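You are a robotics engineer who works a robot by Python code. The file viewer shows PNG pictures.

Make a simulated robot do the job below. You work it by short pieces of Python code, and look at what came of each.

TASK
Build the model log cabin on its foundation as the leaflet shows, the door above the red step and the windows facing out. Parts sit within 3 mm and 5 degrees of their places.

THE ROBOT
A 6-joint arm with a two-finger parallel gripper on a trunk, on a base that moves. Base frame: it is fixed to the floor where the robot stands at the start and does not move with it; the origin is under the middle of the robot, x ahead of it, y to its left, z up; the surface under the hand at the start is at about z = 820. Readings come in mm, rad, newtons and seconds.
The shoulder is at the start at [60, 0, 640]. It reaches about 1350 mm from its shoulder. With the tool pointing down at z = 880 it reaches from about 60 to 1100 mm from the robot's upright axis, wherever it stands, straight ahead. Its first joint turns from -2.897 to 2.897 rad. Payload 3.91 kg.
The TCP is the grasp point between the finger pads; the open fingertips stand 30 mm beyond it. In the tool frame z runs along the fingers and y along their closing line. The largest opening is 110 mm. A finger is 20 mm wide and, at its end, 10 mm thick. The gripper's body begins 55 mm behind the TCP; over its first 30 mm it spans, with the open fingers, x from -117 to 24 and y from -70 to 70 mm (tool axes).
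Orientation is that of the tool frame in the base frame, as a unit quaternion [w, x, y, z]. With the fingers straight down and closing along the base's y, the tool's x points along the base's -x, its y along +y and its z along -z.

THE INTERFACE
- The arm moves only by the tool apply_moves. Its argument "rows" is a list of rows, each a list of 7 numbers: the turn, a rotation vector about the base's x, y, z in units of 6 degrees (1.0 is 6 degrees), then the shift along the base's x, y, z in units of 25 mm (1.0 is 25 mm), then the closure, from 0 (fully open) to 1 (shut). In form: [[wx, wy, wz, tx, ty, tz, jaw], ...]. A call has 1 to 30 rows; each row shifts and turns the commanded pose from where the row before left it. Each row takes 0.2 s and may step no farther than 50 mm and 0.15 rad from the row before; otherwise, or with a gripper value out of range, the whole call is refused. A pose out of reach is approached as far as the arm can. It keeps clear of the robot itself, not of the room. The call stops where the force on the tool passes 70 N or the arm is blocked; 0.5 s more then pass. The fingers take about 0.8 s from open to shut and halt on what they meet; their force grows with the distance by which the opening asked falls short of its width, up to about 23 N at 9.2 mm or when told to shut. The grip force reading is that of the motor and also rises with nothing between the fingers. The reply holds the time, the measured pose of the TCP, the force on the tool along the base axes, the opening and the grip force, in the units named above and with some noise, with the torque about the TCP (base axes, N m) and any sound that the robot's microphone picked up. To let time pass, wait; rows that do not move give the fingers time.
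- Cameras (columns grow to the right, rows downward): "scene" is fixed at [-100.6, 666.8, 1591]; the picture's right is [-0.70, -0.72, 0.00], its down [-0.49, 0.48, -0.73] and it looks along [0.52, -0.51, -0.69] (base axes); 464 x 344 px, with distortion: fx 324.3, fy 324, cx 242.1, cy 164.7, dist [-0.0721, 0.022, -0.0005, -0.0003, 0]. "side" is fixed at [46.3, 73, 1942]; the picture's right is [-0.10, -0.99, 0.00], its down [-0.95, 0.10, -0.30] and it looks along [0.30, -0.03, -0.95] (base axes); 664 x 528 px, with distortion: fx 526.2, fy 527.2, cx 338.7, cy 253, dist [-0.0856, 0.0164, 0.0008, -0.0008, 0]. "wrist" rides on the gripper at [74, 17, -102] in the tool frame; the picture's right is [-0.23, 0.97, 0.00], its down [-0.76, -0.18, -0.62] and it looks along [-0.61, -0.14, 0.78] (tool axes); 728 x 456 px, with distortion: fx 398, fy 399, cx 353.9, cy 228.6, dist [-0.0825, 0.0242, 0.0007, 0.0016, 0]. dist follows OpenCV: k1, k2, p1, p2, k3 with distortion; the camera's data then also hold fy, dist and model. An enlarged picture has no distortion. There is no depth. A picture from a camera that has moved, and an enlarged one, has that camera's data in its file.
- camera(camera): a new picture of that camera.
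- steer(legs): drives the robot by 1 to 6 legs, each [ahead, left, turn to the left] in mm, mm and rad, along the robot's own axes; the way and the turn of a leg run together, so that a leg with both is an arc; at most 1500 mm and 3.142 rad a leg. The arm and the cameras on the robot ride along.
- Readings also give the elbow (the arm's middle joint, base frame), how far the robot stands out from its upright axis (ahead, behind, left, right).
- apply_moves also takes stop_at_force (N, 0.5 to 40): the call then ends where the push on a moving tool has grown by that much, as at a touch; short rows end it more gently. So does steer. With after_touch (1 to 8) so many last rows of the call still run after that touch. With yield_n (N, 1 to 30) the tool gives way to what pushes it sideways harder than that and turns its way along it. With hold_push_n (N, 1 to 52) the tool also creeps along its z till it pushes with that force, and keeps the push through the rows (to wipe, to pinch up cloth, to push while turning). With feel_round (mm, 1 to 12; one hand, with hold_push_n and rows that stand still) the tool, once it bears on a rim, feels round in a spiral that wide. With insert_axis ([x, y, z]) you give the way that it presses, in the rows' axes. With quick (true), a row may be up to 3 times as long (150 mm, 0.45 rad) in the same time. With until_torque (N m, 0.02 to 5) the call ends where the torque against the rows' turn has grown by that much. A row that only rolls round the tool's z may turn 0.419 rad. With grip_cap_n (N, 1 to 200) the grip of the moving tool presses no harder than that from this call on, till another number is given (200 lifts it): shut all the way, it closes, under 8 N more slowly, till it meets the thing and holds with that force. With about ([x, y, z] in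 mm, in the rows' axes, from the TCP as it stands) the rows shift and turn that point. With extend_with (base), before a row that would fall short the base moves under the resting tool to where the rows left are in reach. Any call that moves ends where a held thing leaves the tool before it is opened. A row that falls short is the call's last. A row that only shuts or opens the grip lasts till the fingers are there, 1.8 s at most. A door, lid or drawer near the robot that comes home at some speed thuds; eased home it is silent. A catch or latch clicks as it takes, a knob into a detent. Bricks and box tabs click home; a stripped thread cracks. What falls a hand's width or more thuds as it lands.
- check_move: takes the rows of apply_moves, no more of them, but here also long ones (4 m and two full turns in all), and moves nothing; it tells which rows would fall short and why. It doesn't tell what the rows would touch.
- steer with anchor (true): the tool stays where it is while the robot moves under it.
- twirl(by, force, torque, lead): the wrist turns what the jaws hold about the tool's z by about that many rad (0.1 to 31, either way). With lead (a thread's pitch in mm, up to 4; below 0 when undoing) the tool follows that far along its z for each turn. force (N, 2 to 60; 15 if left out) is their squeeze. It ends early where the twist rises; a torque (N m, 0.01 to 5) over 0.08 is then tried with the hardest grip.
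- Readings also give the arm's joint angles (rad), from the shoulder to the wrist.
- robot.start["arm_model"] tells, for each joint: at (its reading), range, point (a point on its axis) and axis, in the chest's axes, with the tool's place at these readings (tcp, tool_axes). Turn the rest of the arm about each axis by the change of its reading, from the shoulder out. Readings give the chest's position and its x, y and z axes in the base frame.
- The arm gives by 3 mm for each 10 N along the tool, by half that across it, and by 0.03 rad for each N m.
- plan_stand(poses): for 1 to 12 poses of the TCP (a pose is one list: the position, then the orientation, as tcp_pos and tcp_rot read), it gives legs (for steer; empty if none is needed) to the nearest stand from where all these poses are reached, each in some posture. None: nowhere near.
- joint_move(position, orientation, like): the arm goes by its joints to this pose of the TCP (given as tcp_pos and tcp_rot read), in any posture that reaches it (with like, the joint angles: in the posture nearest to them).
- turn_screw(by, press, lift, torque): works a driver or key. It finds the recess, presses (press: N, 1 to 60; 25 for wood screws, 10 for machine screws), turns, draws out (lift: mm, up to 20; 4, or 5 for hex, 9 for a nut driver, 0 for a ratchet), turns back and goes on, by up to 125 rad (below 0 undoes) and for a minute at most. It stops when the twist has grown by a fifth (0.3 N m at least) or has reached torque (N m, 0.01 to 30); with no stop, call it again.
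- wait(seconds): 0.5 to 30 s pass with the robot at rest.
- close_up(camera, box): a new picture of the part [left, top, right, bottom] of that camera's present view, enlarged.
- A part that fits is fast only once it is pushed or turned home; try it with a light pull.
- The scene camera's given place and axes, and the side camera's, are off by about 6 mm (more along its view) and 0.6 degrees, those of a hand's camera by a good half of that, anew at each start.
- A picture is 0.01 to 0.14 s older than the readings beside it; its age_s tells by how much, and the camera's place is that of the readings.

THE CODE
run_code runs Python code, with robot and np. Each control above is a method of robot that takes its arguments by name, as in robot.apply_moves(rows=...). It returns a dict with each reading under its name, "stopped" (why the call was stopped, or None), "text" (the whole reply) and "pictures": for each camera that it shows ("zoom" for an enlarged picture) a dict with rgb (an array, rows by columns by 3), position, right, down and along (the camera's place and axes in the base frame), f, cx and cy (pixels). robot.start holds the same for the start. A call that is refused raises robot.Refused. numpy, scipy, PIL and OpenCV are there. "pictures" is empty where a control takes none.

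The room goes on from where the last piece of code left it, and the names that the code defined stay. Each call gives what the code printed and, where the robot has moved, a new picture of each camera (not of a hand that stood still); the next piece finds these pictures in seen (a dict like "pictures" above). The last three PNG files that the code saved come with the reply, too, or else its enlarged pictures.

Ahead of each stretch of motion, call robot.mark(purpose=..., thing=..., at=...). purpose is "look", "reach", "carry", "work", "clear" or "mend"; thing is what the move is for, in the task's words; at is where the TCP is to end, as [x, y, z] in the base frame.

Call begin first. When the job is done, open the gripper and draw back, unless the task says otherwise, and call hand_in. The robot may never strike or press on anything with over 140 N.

Request:
begin()

```text
The code runs in /workdir/runs/start0.
clock: 0.0
tcp_pos: [506.3, -411.8, 1137.1]
tcp_rot: [0.0, 0.0, 1.0, -0.001]
force: [-0.5, 0.4, 0.3]
ft_torque: [-0.01, 0.02, 0.02]
width: 109.9
gripper_force: 0.0
joint angles: [0.747, 0.035, 0.0, 1.412, 0.0, 1.693, -0.747]
elbow: [111.2, -43.7, 1230.0]
robot x, y, heading: [1.5, -0.3, 0.002]
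stands out: [626.0, 305.0, 305.0, 482.0]
chest position: [60.6, -1.3, 638.3]
chest axes: [[1.0, 0.0, -0.0026], [0.0, 1.0, 0.0015], [0.0026, -0.0015, 1.0]]
at 0 s; pictures: scene, wrist, side
```

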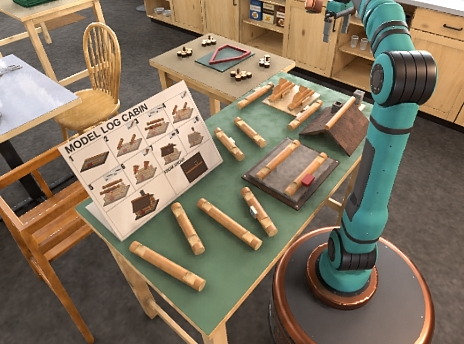

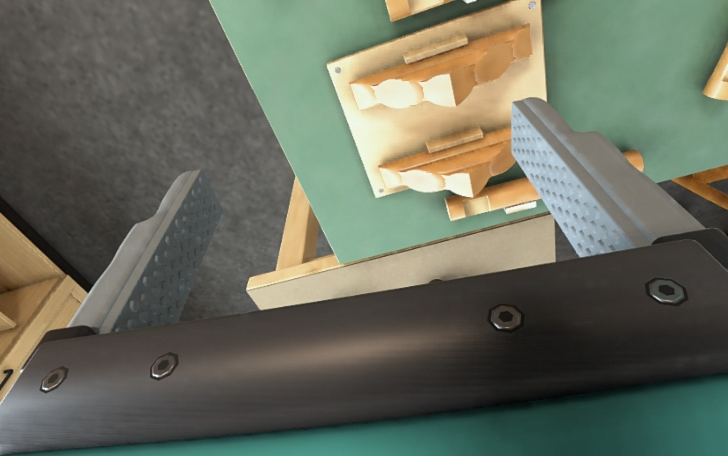

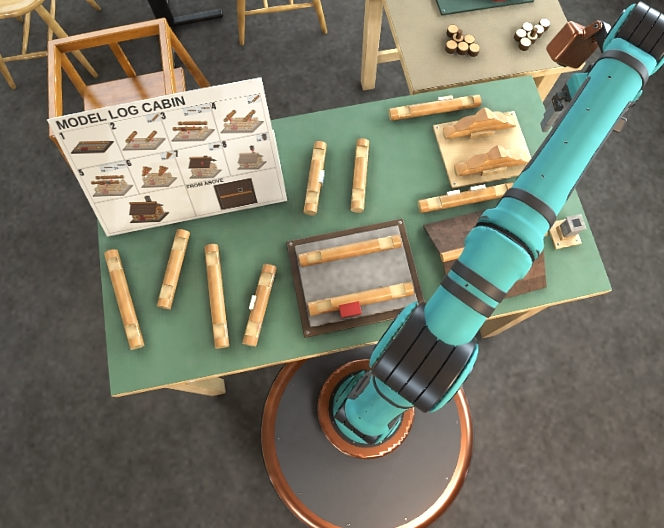

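```python
from PIL import Image
import cv2, json
print(robot.start.keys())
print(robot.start['arm_model'])
for k,v in robot.start['pictures'].items():
    print(k,{a:b for a,b in v.items() if a!='rgb'})
r=robot.close_up(camera='side',box=[40,70,300,245])
z=r['pictures']['zoom']; print({a:b for a,b in z.items() if a!='rgb'}, z['rgb'].shape)
r=robot.close_up(camera='scene',box=[50,75,230,245])
```

```text
dict_keys(['stopped', 'text', 'clock', 'tcp_pos', 'tcp_rot', 'force', 'ft_torque', 'width', 'gripper_force', 'joint angles', 'elbow', 'robot x, y, heading', 'stands out', 'chest position', 'chest axes', 'pictures', 'arm_model'])
{'at': [0.74683, 0.03456, 0.0, 1.41215, -0.00017, 1.69227, -0.7463], 'range': [[-2.86234, 2.86234], [-1.46608, 2.05949], [0.0, 0.0], [0.03491, 2.56563], [-2.86234, 2.86234], [-2.00713, 2.00713], [-3.00197, 3.00197]], 'point': [[-1.3, 0.7, -149.3], [-1.6, 1.0, 0.7], [2.4, -3.0, 178.4], [45.8, -43.5, 591.7], [168.9, -157.5, 659.8], [439.7, -408.3, 706.9], [440.0, -408.5, 636.9]], 'axis': [[0.0026, -0.0015, -1.0], [0.6794, 0.7338, 0.0006], [0.0, 0.0, 0.0], [0.6794, 0.7338, 0.0006], [0.7278, -0.674, 0.1266], [0.6794, 0.7338, 0.0005], [0.0044, -0.0034, -1.0]], 'slides': [False, False, False, False, False, False, False], 'tcp': [440.6, -409.0, 501.9], 'tool_axes': [[-1.0, 0.0006, -0.0044], [0.0006, 1.0, -0.0034], [0.0044, -0.0034, -1.0]]}
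scene {'position': array([-100.6,  666.8, 1591. ]), 'right': array([-0.698 , -0.7161,  0.    ]), 'down': array([-0.4909,  0.4785, -0.728 ]), 'along': array([ 0.5214, -0.5081, -0.6855]), 'f': 324.3, 'cx': 242.1, 'cy': 164.7, 'fy': 324.0, 'dist': array([-0.0721,  0.022 , -0.0005, -0.0003,  0.    ]), 'model': 'radial', 'age_s': 0.045}
wrist {'position': array([ 432.4, -396.5, 1239.7]), 'right': array([ 2.280e-01,  9.736e-01, -9.000e-04]), 'down': array([ 0.7629, -0.178 ,  0.6216]), 'along': array([ 0.605 , -0.1425, -0.7834]), 'f': 398.0, 'cx': 353.9, 'cy': 228.6, 'fy': 399.0, 'dist': array([-0.0825,  0.0242,  0.0007,  0.0016,  0.    ]), 'model': 'radial', 'age_s': 0.036}
side {'position': array([  46.3,   73. , 1942. ]), 'right': array([-0.103 , -0.9947,  0.    ]), 'down': array([-0.9476,  0.0981, -0.3041]), 'along': array([ 0.3025, -0.0313, -0.9526]), 'f': 526.2, 'cx': 338.7, 'cy': 253.0, 'fy': 527.2, 'dist': array([-0.0856,  0.0164,  0.0008, -0.0008,  0.    ]), 'model': 'radial', 'age_s': 0.048}
{'position': array([  46.3,   73. , 1942. ]), 'right': array([-0.103 , -0.9947,  0.    ]), 'down': array([-0.9476,  0.0981, -0.3041]), 'along': array([ 0.3025, -0.0313, -0.9526]), 'f': 1288.5, 'cx': 758.6, 'cy': 504.0, 'age_s': 0.048} (524, 664, 3)
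at 0 s; pictures: 002_zoom.png, 003_zoom.png
```

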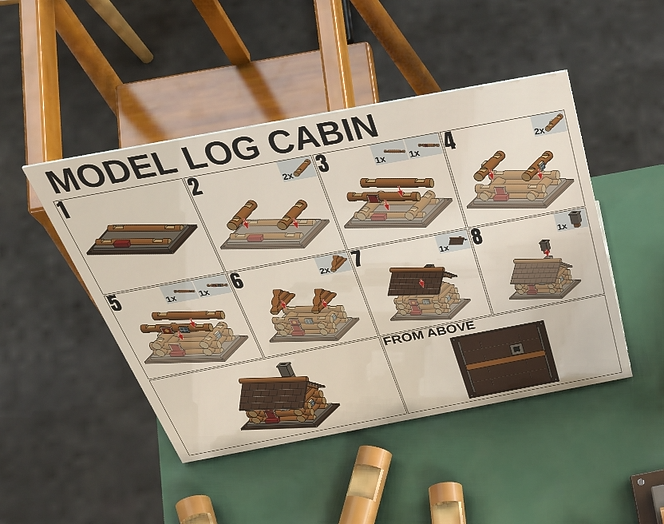

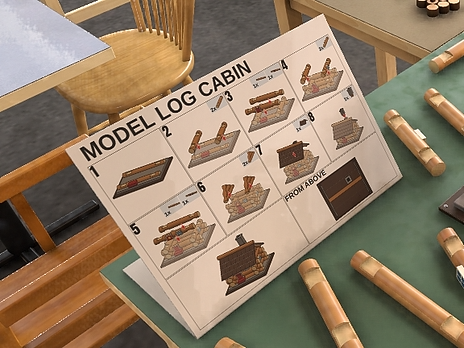

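```python
def zoom(cam,box):
    r=robot.close_up(camera=cam,box=box); return r['pictures']['zoom']
def save(img,name,s=1):
    im=Image.fromarray(img)
    if s!=1: im=im.resize((int(im.width*s),int(im.height*s)),Image.LANCZOS)
    im.save(name)
a=zoom('side',[105,105,215,170]); save(a['rgb'],'a.png',1.6)
a=zoom('side',[165,90,275,165]); save(a['rgb'],'b.png',1.6)
a=zoom('side',[70,145,180,215]); save(a['rgb'],'c.png',1.6)
```

```text
at 0 s; pictures: a.png, b.png, c.png
```

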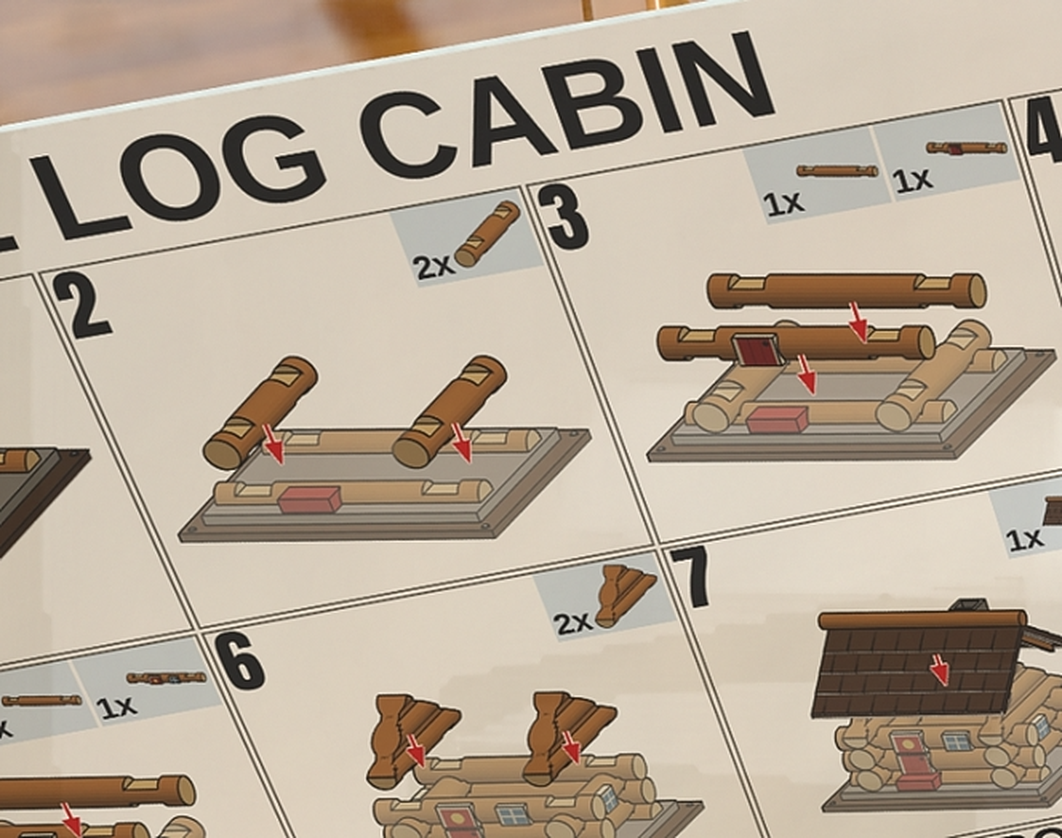

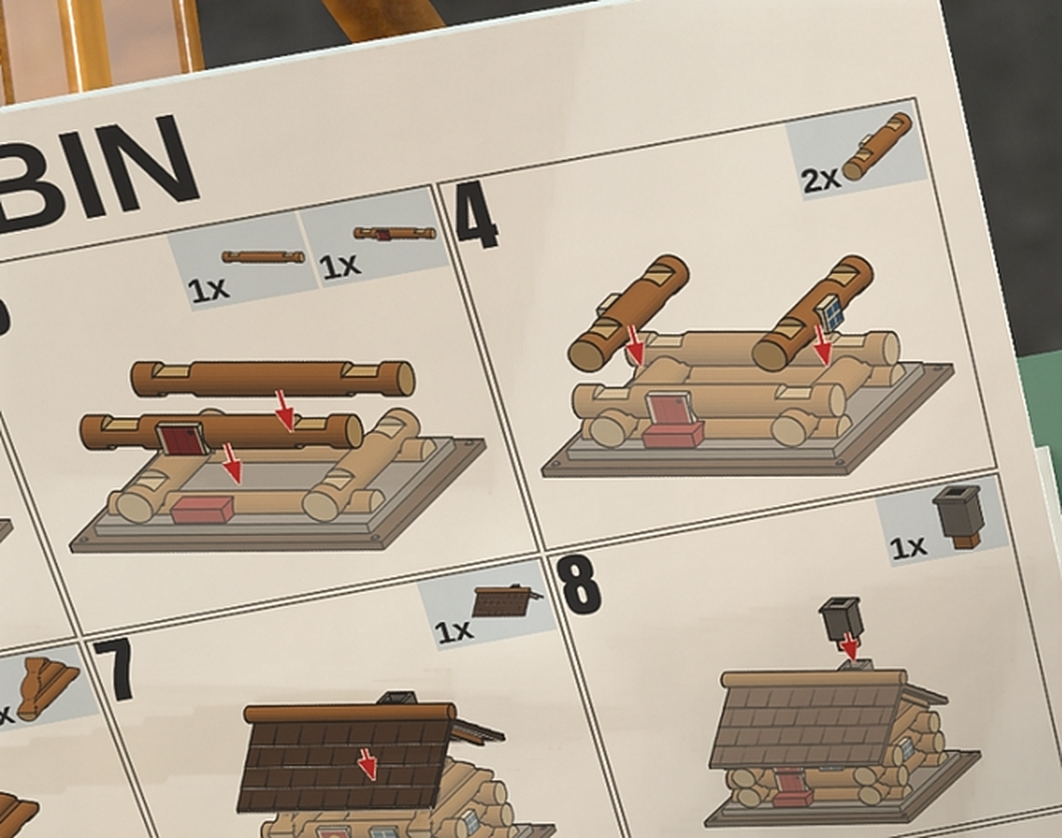

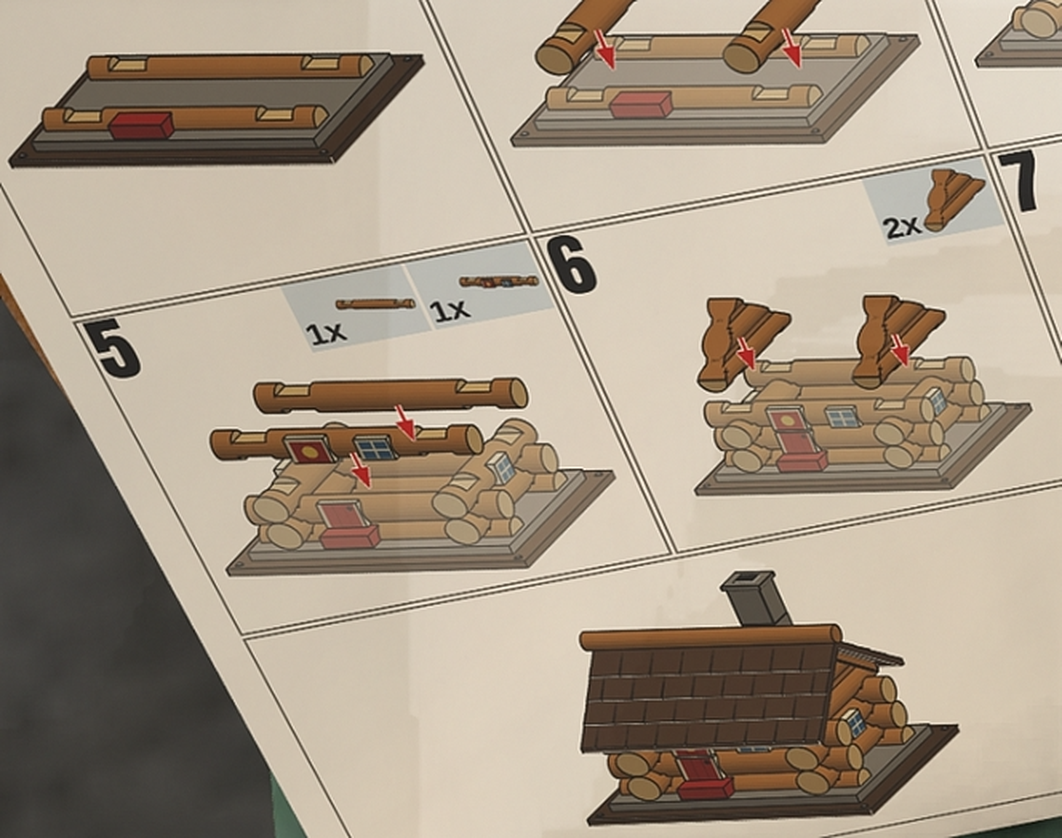

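```python
a=zoom('side',[175,130,285,215]); save(a['rgb'],'a.png',1.6)
a=zoom('side',[100,170,210,240]); save(a['rgb'],'b.png',1.6)
a=zoom('side',[55,115,165,195]); save(a['rgb'],'c.png',1.6)
```

```text
at 0 s; pictures: a.png, b.png, c.png
```

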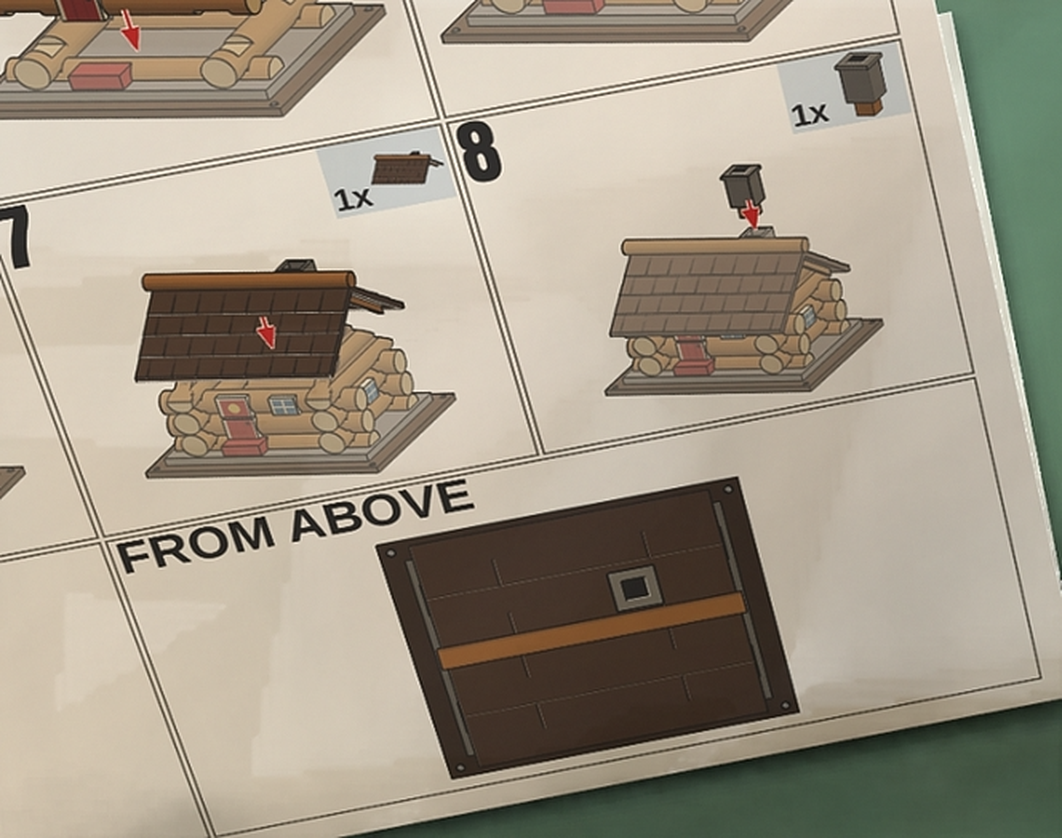

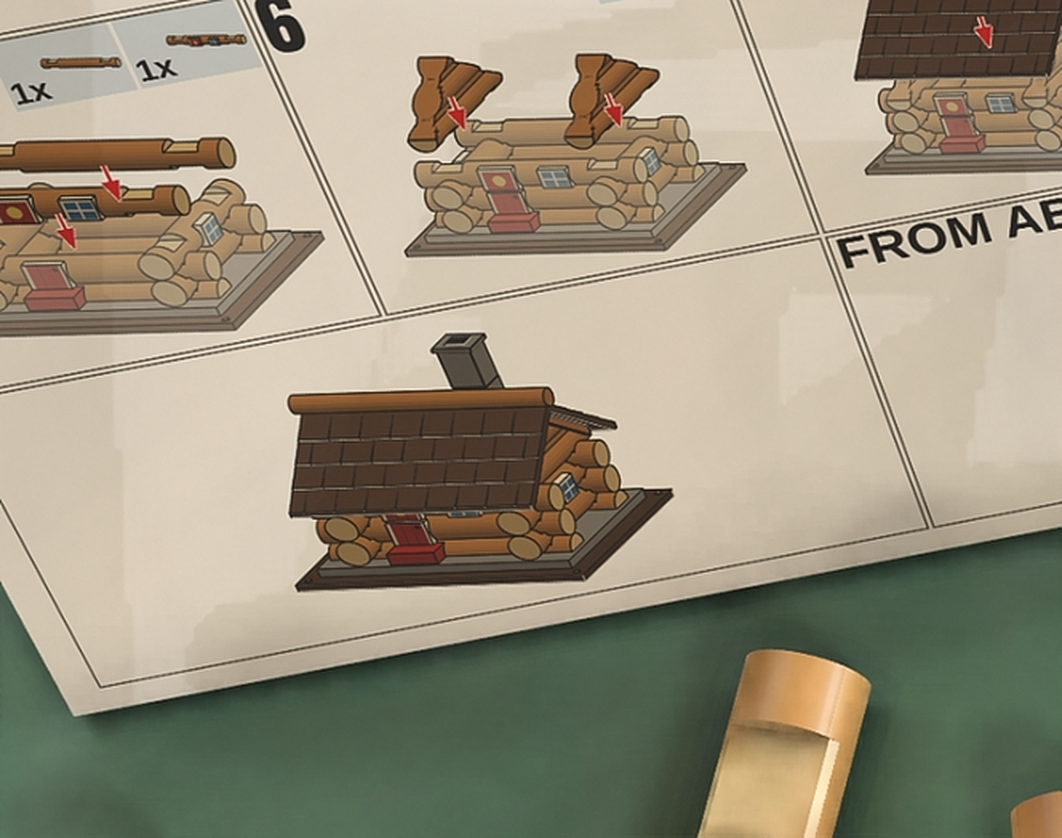

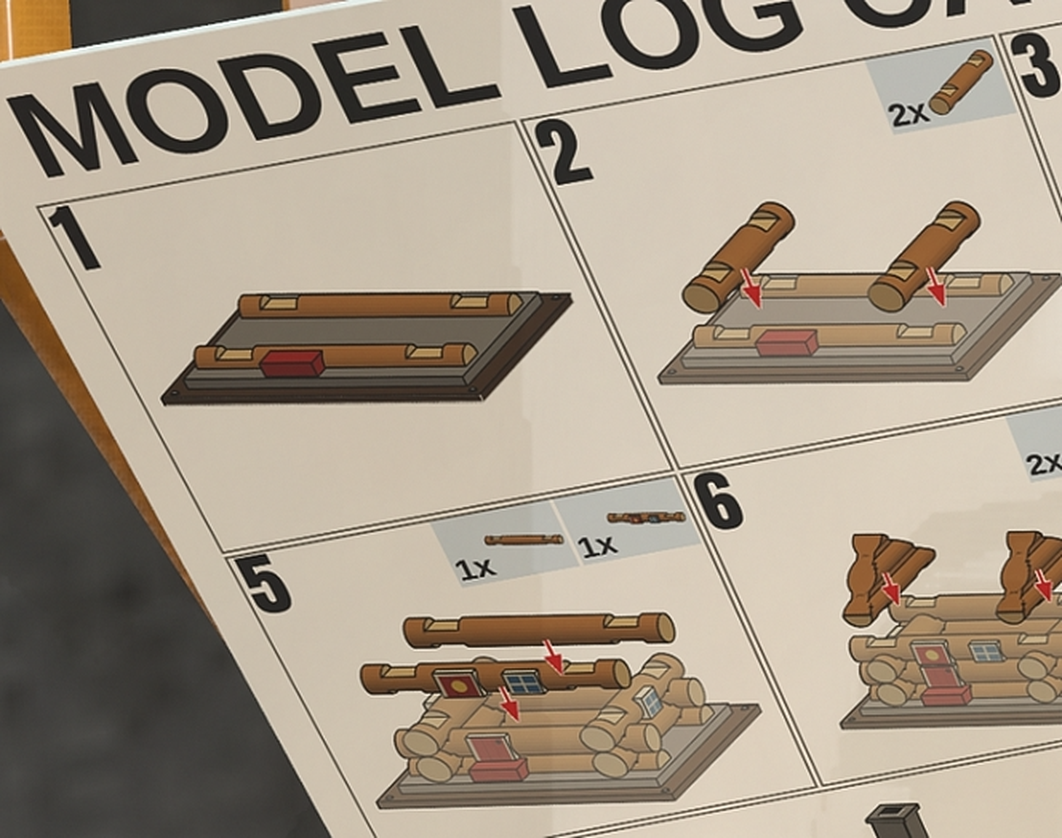

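```python
Z={}
Z['left']=zoom('side',[95,220,290,365]); save(Z['left']['rgb'],'a.png',1.6)
Z['found']=zoom('side',[280,210,430,345]); save(Z['found']['rgb'],'b.png',1.6)
Z['right']=zoom('side',[380,85,545,220]); save(Z['right']['rgb'],'c.png',1.6)
```

```text
at 0 s; pictures: a.png, b.png, c.png
```

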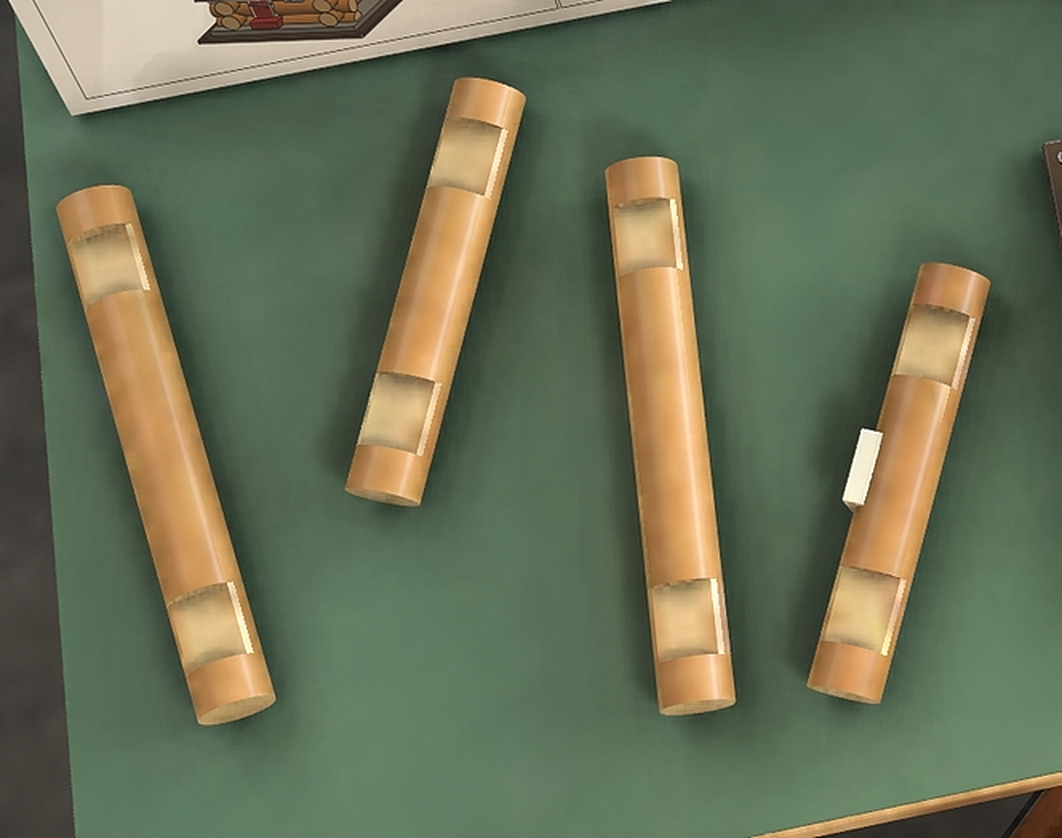

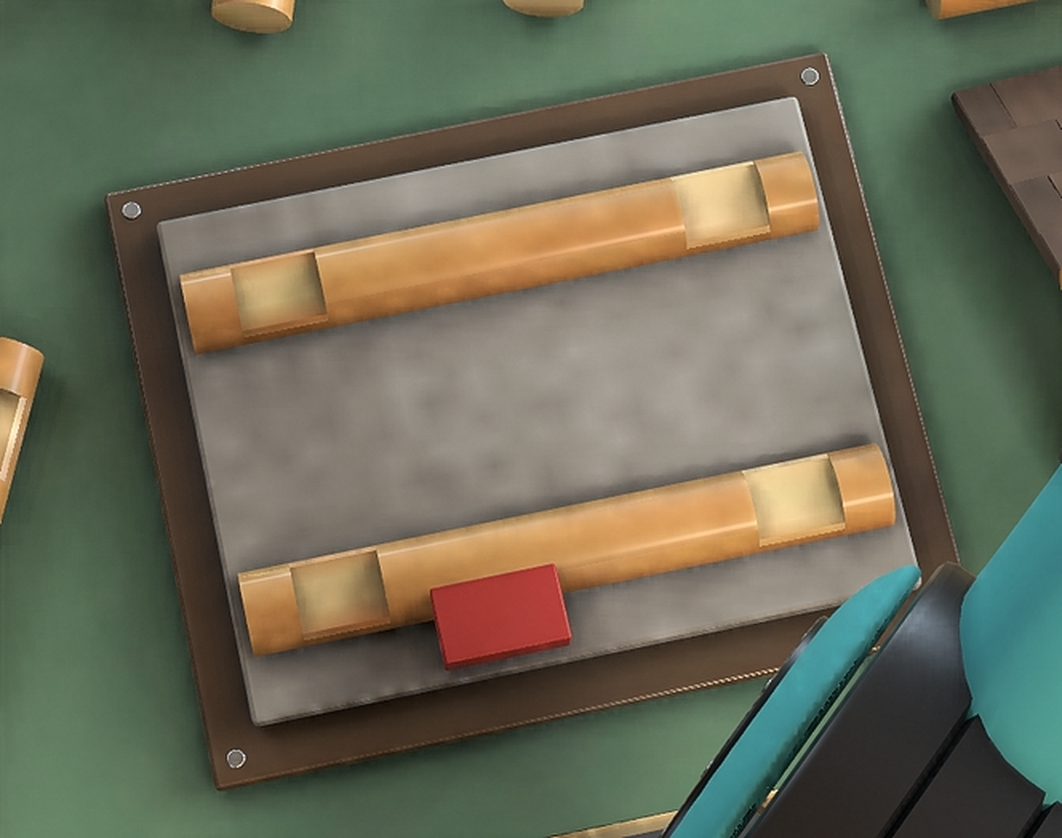

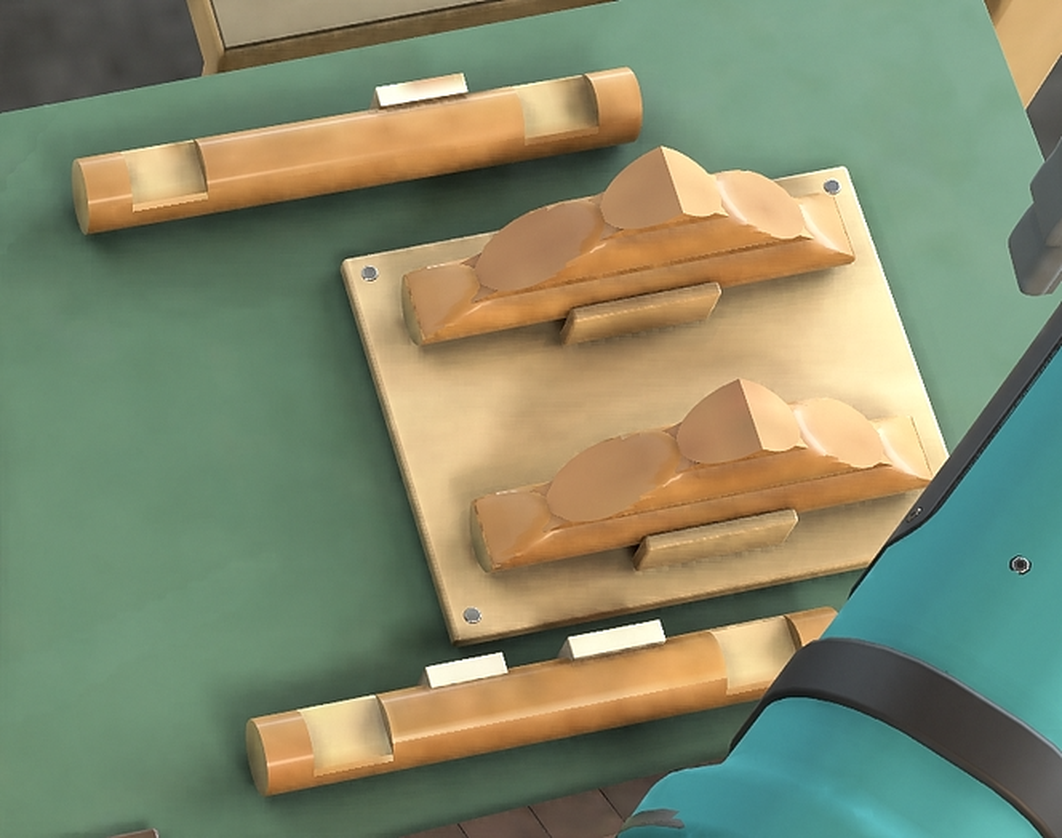

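```python
Z['mid']=zoom('side',[285,125,395,220]); save(Z['mid']['rgb'],'a.png',1.6)
Z['roof']=zoom('side',[415,180,600,310]); save(Z['roof']['rgb'],'b.png',1.6)
Z['s_right']=zoom('scene',[230,70,375,160]); save(Z['s_right']['rgb'],'c.png',2.3)
```

```text
at 0 s; pictures: a.png, b.png, c.png
```

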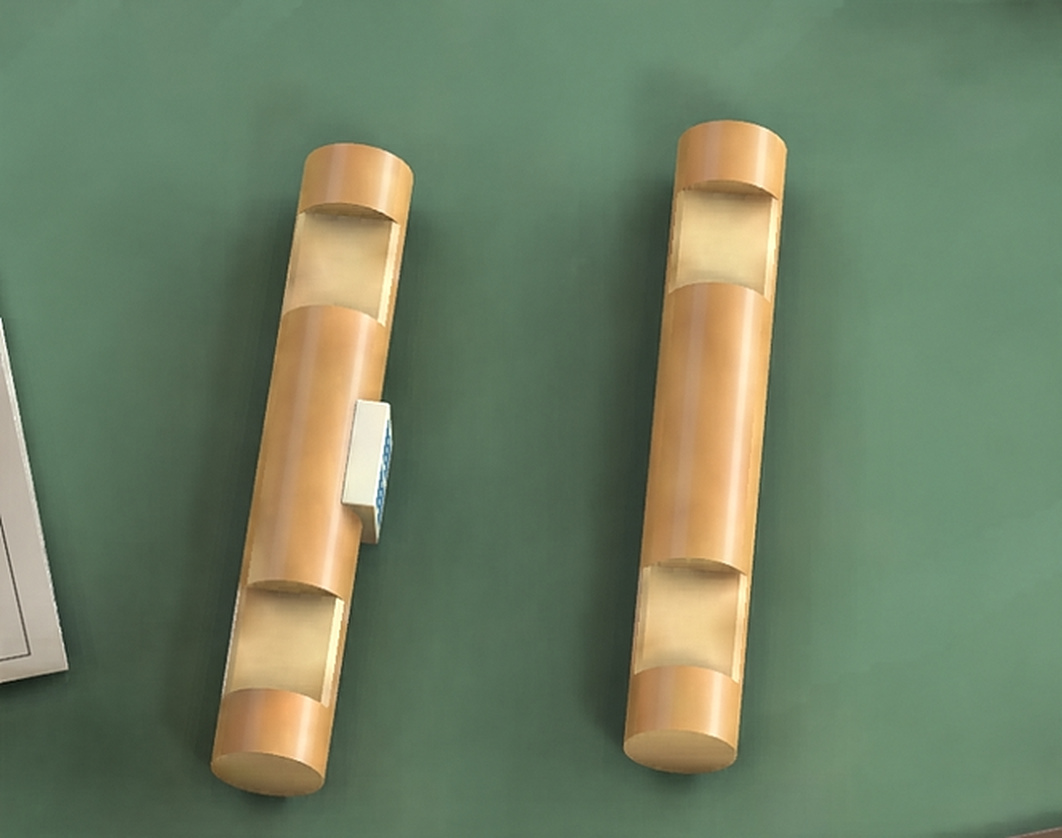

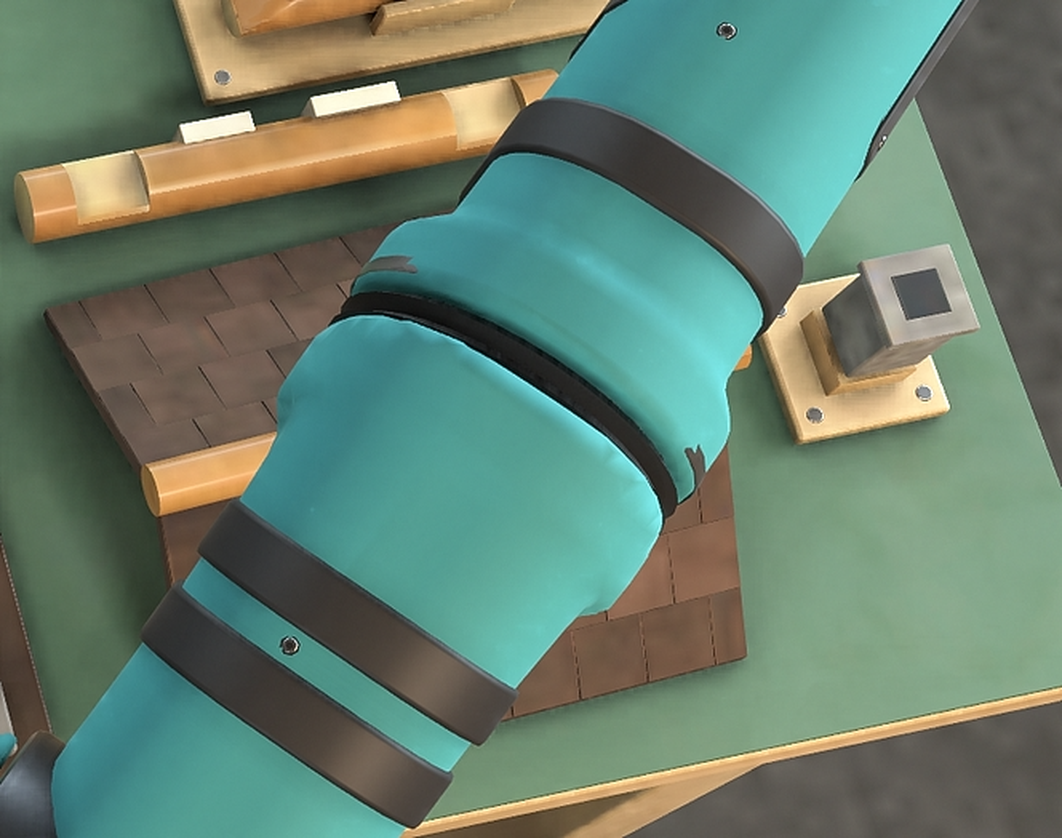

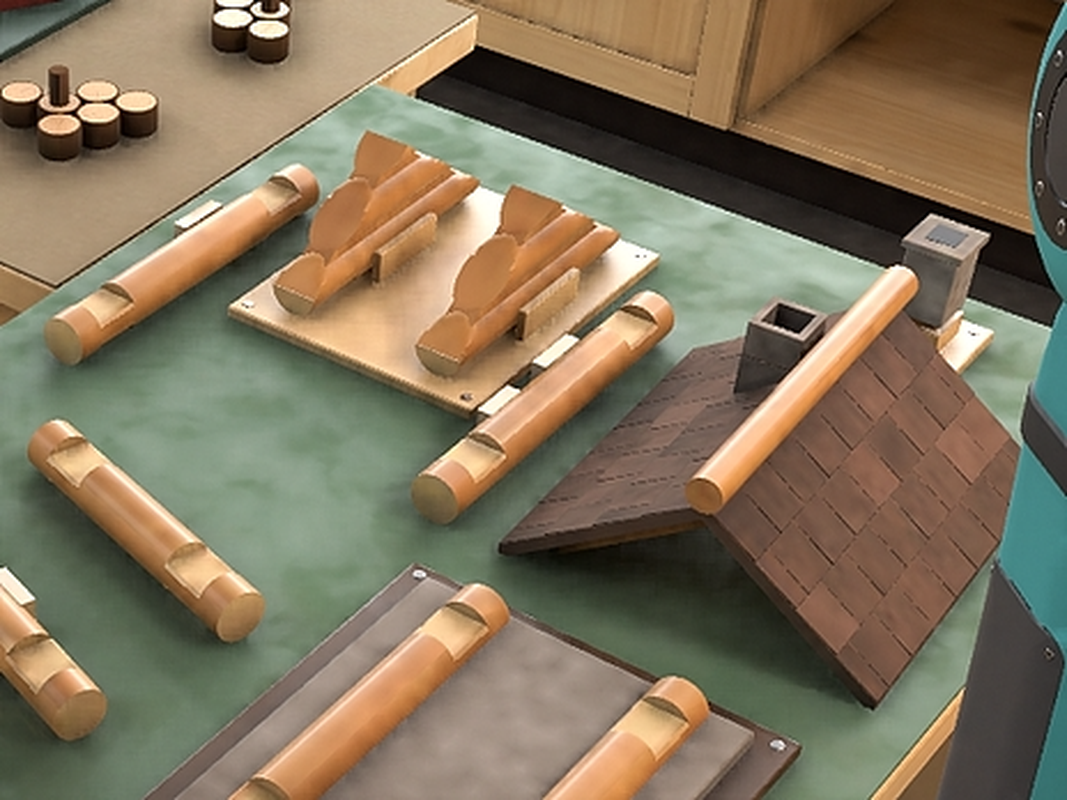

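```python
Z['s_left']=zoom('scene',[120,180,290,300]); save(Z['s_left']['rgb'],'a.png',2.3)
Z['s_found']=zoom('scene',[235,130,345,215]); save(Z['s_found']['rgb'],'b.png',2.3)
Z['s_mid']=zoom('scene',[205,100,285,170]); save(Z['s_mid']['rgb'],'c.png',2.3)
```

```text
at 0 s; pictures: a.png, b.png, c.png
```

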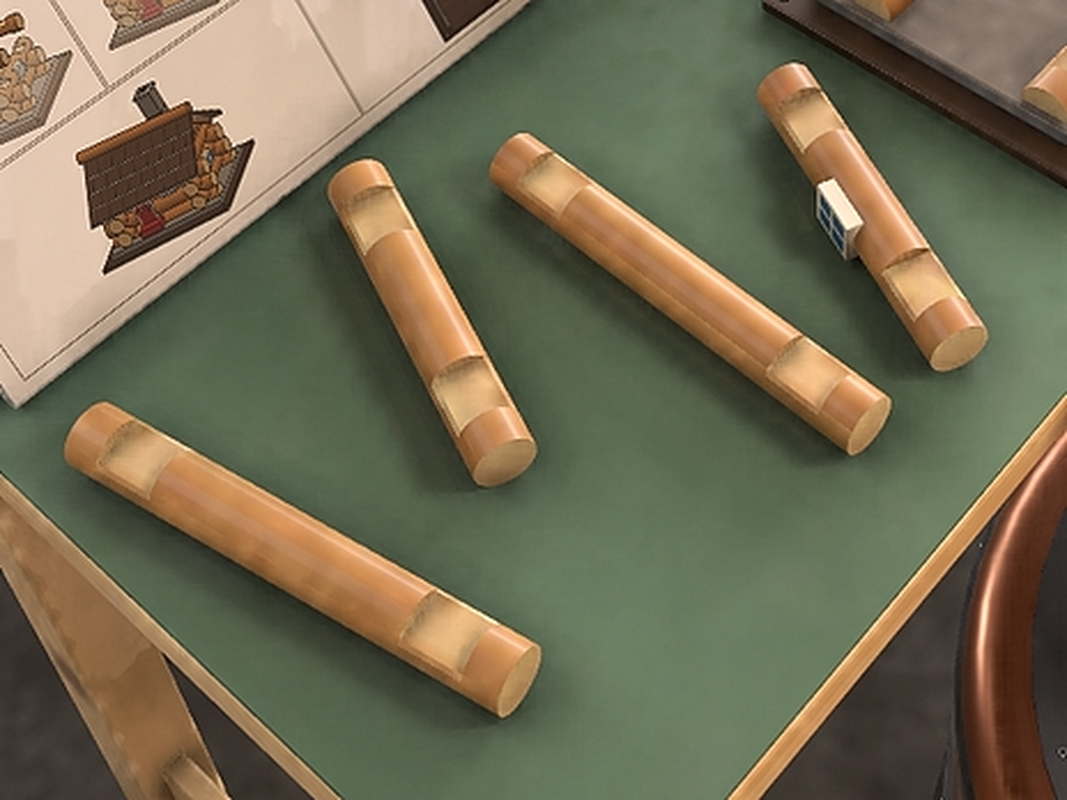

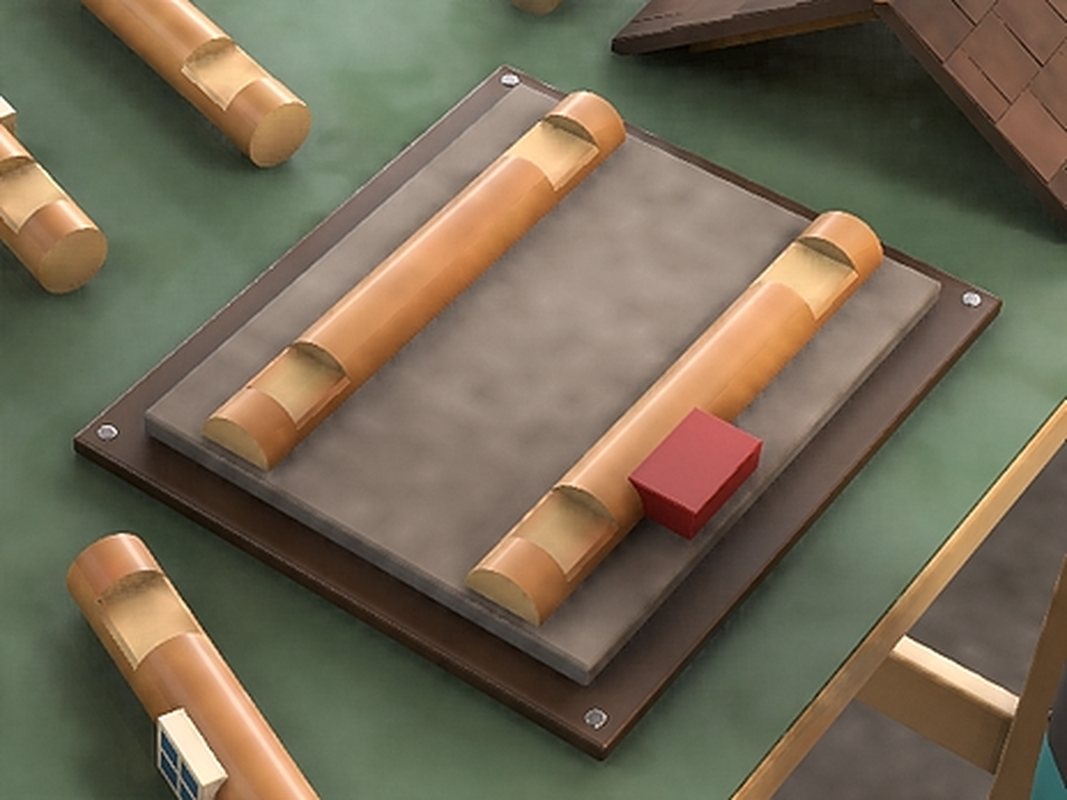

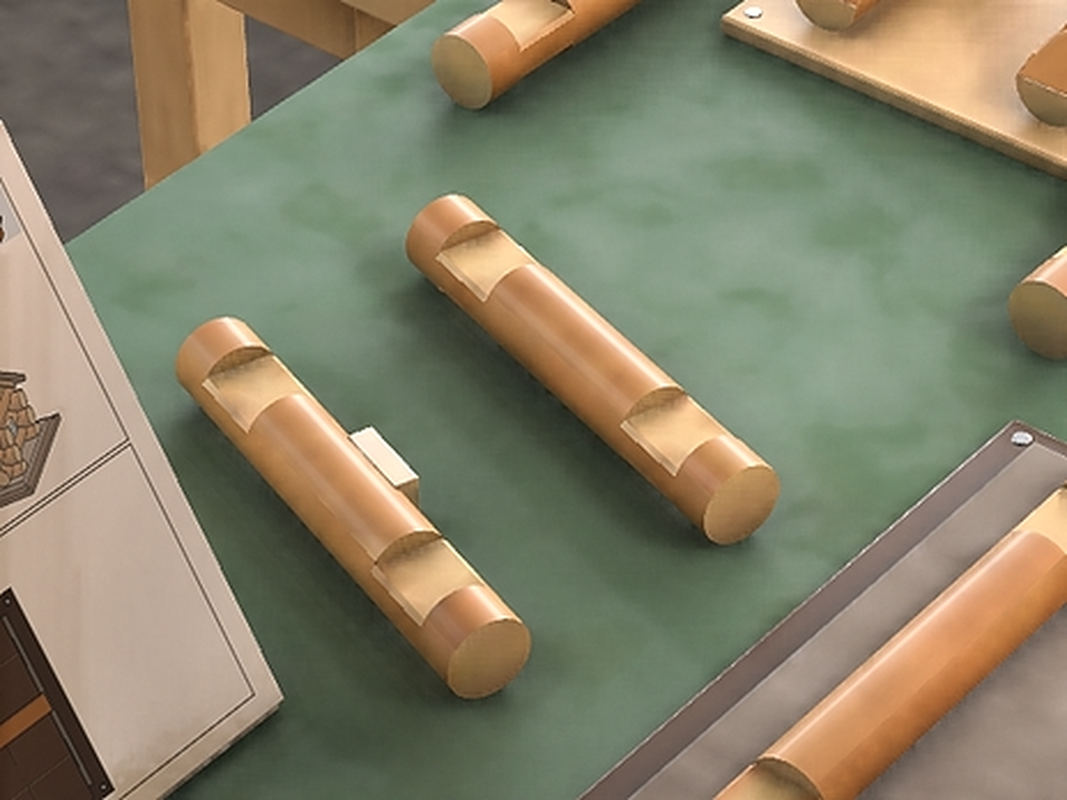

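```python
from scipy.spatial.transform import Rotation as Rot
from scipy.optimize import least_squares
np.set_printoptions(precision=2,suppress=True,linewidth=160)
def camR(c):
    R=np.array([c['right'],c['down'],c['along']],float).T
    u,s,vt=np.linalg.svd(R); return u@vt
def pix2n(c,uv):
    uv=np.atleast_2d(np.array(uv,float))
    fy=c.get('fy',c['f'])
    if 'dist' in c and c['dist'] is not None:
        K=np.array([[c['f'],0,c['cx']],[0,fy,c['cy']],[0,0,1.]])
        return cv2.undistortPointsIter(uv.reshape(-1,1,2),K,np.array(c['dist'],float),None,None,(3,100,1e-10)).reshape(-1,2)
    return np.c_[(uv[:,0]-c['cx'])/c['f'],(uv[:,1]-c['cy'])/fy]
def n2pix(c,n):
    n=np.atleast_2d(n); x,y=n[:,0],n[:,1]; fy=c.get('fy',c['f'])
    if 'dist' in c and c['dist'] is not None:
        k1,k2,p1,p2,k3=c['dist']; r2=x*x+y*y; g=1+k1*r2+k2*r2*r2+k3*r2**3
        x,y=x*g+2*p1*x*y+p2*(r2+2*x*x), y*g+p1*(r2+2*y*y)+2*p2*x*y
    return np.c_[x*c['f']+c['cx'],y*fy+c['cy']]
def proj(c,P):
    Q=(np.atleast_2d(np.array(P,float))-c['position'])@camR(c); return n2pix(c,Q[:,:2]/Q[:,2:])
def ray(c,uv):
    n=pix2n(c,uv); d=np.c_[n,np.ones(len(n))]@camR(c).T; return d/np.linalg.norm(d,axis=1,keepdims=True)
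def onz(c,uv,z):
    d=ray(c,uv); return c['position']+d*((z-c['position'][2])/d[:,2])[:,None]
def tri(obs):
    A=np.zeros((3,3));b=np.zeros(3)
    for c,uv in obs:
        d=ray(c,uv)[0]; M=np.eye(3)-np.outer(d,d); A+=M; b+=M@c['position']
    P=np.linalg.solve(A,b)
    return P,[round(float(np.linalg.norm(np.cross(P-c['position'],ray(c,uv)[0]))),2) for c,uv in obs]
def us(uv,s): return (np.array(uv,float)+.5)/s-.5
pairs={'f_bl':((131,210),(106,432)),'f_br':((810,76),(510,79)),'f_fl':((236,758),(595,718))}
for k,(a,b) in pairs.items():
    print(k,tri([(Z['found'],us(a,1.6)),(Z['s_found'],us(b,2.3))]))
for k,(a,b) in {'g_bl':((369,273),(247,304)),'g_fl':((472,615),(466,398))}.items():
    print(k,tri([(Z['right'],us(a,1.6)),(Z['s_right'],us(b,2.3))]))
W0=robot.start['pictures']['wrist']
print(onz(W0,[(337,70),(532,6),(381,191)],826))
print(onz(Z['right'],us([(832,187),(369,273),(472,615)],1.6),826))
print(robot.start['tcp_pos'],robot.start['tcp_rot'])
a=zoom('wrist',[300,0,660,240]); save(a['rgb'],'a.png',1.5); Z['w0']=a
print({k:v for k,v in a.items() if k!='rgb'})
```

```text
f_bl (array([428.46, 140.57, 838.22]), [0.53, 0.53])
f_br (array([ 452.31, -107.07,  844.16]), [0.27, 0.27])
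f_fl (array([228.19, 119.7 , 839.06]), [1.14, 1.14])
g_bl (array([ 684.83, -229.78,  844.36]), [0.88, 0.88])
g_fl (array([ 533.87, -244.92,  845.5 ]), [0.1, 0.1])
[[ 547.49 -441.66  826.  ]
 [ 529.41 -247.34  826.  ]
 [ 701.91 -425.64  826.  ]]
[[ 714.34 -427.14  826.  ]
 [ 694.58 -235.13  826.  ]
 [ 542.43 -250.61  826.  ]]
[506.3, -411.8, 1137.1] [0.0, 0.0, 1.0, -0.001]
{'position': array([ 432.4, -396.5, 1239.7]), 'right': array([ 0.23,  0.97, -0.  ]), 'down': array([ 0.76, -0.18,  0.62]), 'along': array([ 0.6 , -0.14, -0.78]), 'f': 710.6, 'cx': 124.3, 'cy': 432.5, 'age_s': 0.036}
at 0 s; pictures: a.png
```

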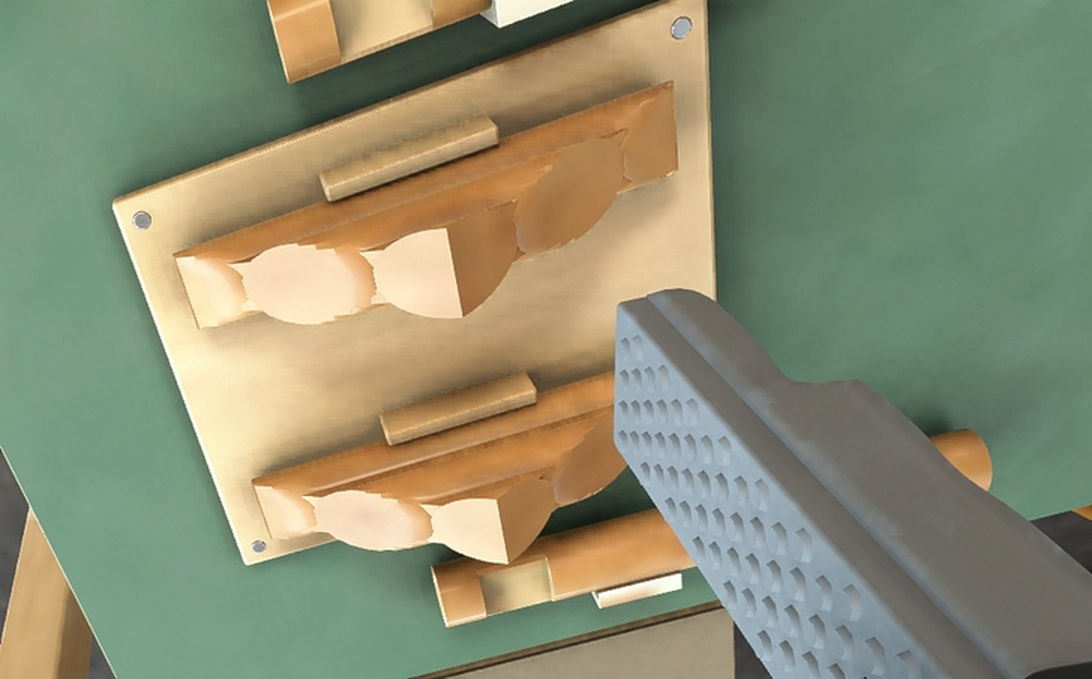

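```python
np.set_printoptions(precision=4,suppress=True,linewidth=160)
for i in range(4):
    r=robot.camera(camera='wrist')
    print(r.keys() if i==0 else '')
    c=r['pictures']['wrist']
    print(r.get('tcp_pos'),r.get('tcp_rot'),c['position'],c['right'],c['along'])
print(r['text'])
np.set_printoptions(precision=2,suppress=True,linewidth=160)
a=zoom('side',[520,10,664,150]); save(a['rgb'],'a.png',1.5)
a=zoom('scene',[285,0,385,75]); save(a['rgb'],'b.png',2)
a=zoom('wrist',[0,60,728,456]); save(a['rgb'],'c.png',1.5)
```

```text
dict_keys(['stopped', 'text', 'taken', 'pictures'])
None None [ 432.4 -396.5 1239.7] [ 0.228   0.9736 -0.0009] [ 0.605  -0.1425 -0.7834]

None None [ 432.4 -396.5 1239.7] [ 0.228   0.9736 -0.0009] [ 0.605  -0.1425 -0.7834]

None None [ 432.4 -396.5 1239.7] [ 0.228   0.9736 -0.0009] [ 0.605  -0.1425 -0.7834]

None None [ 432.4 -396.5 1239.7] [ 0.228   0.9736 -0.0009] [ 0.605  -0.1425 -0.7834]
taken
at 0 s; pictures: a.png, b.png, c.png
```

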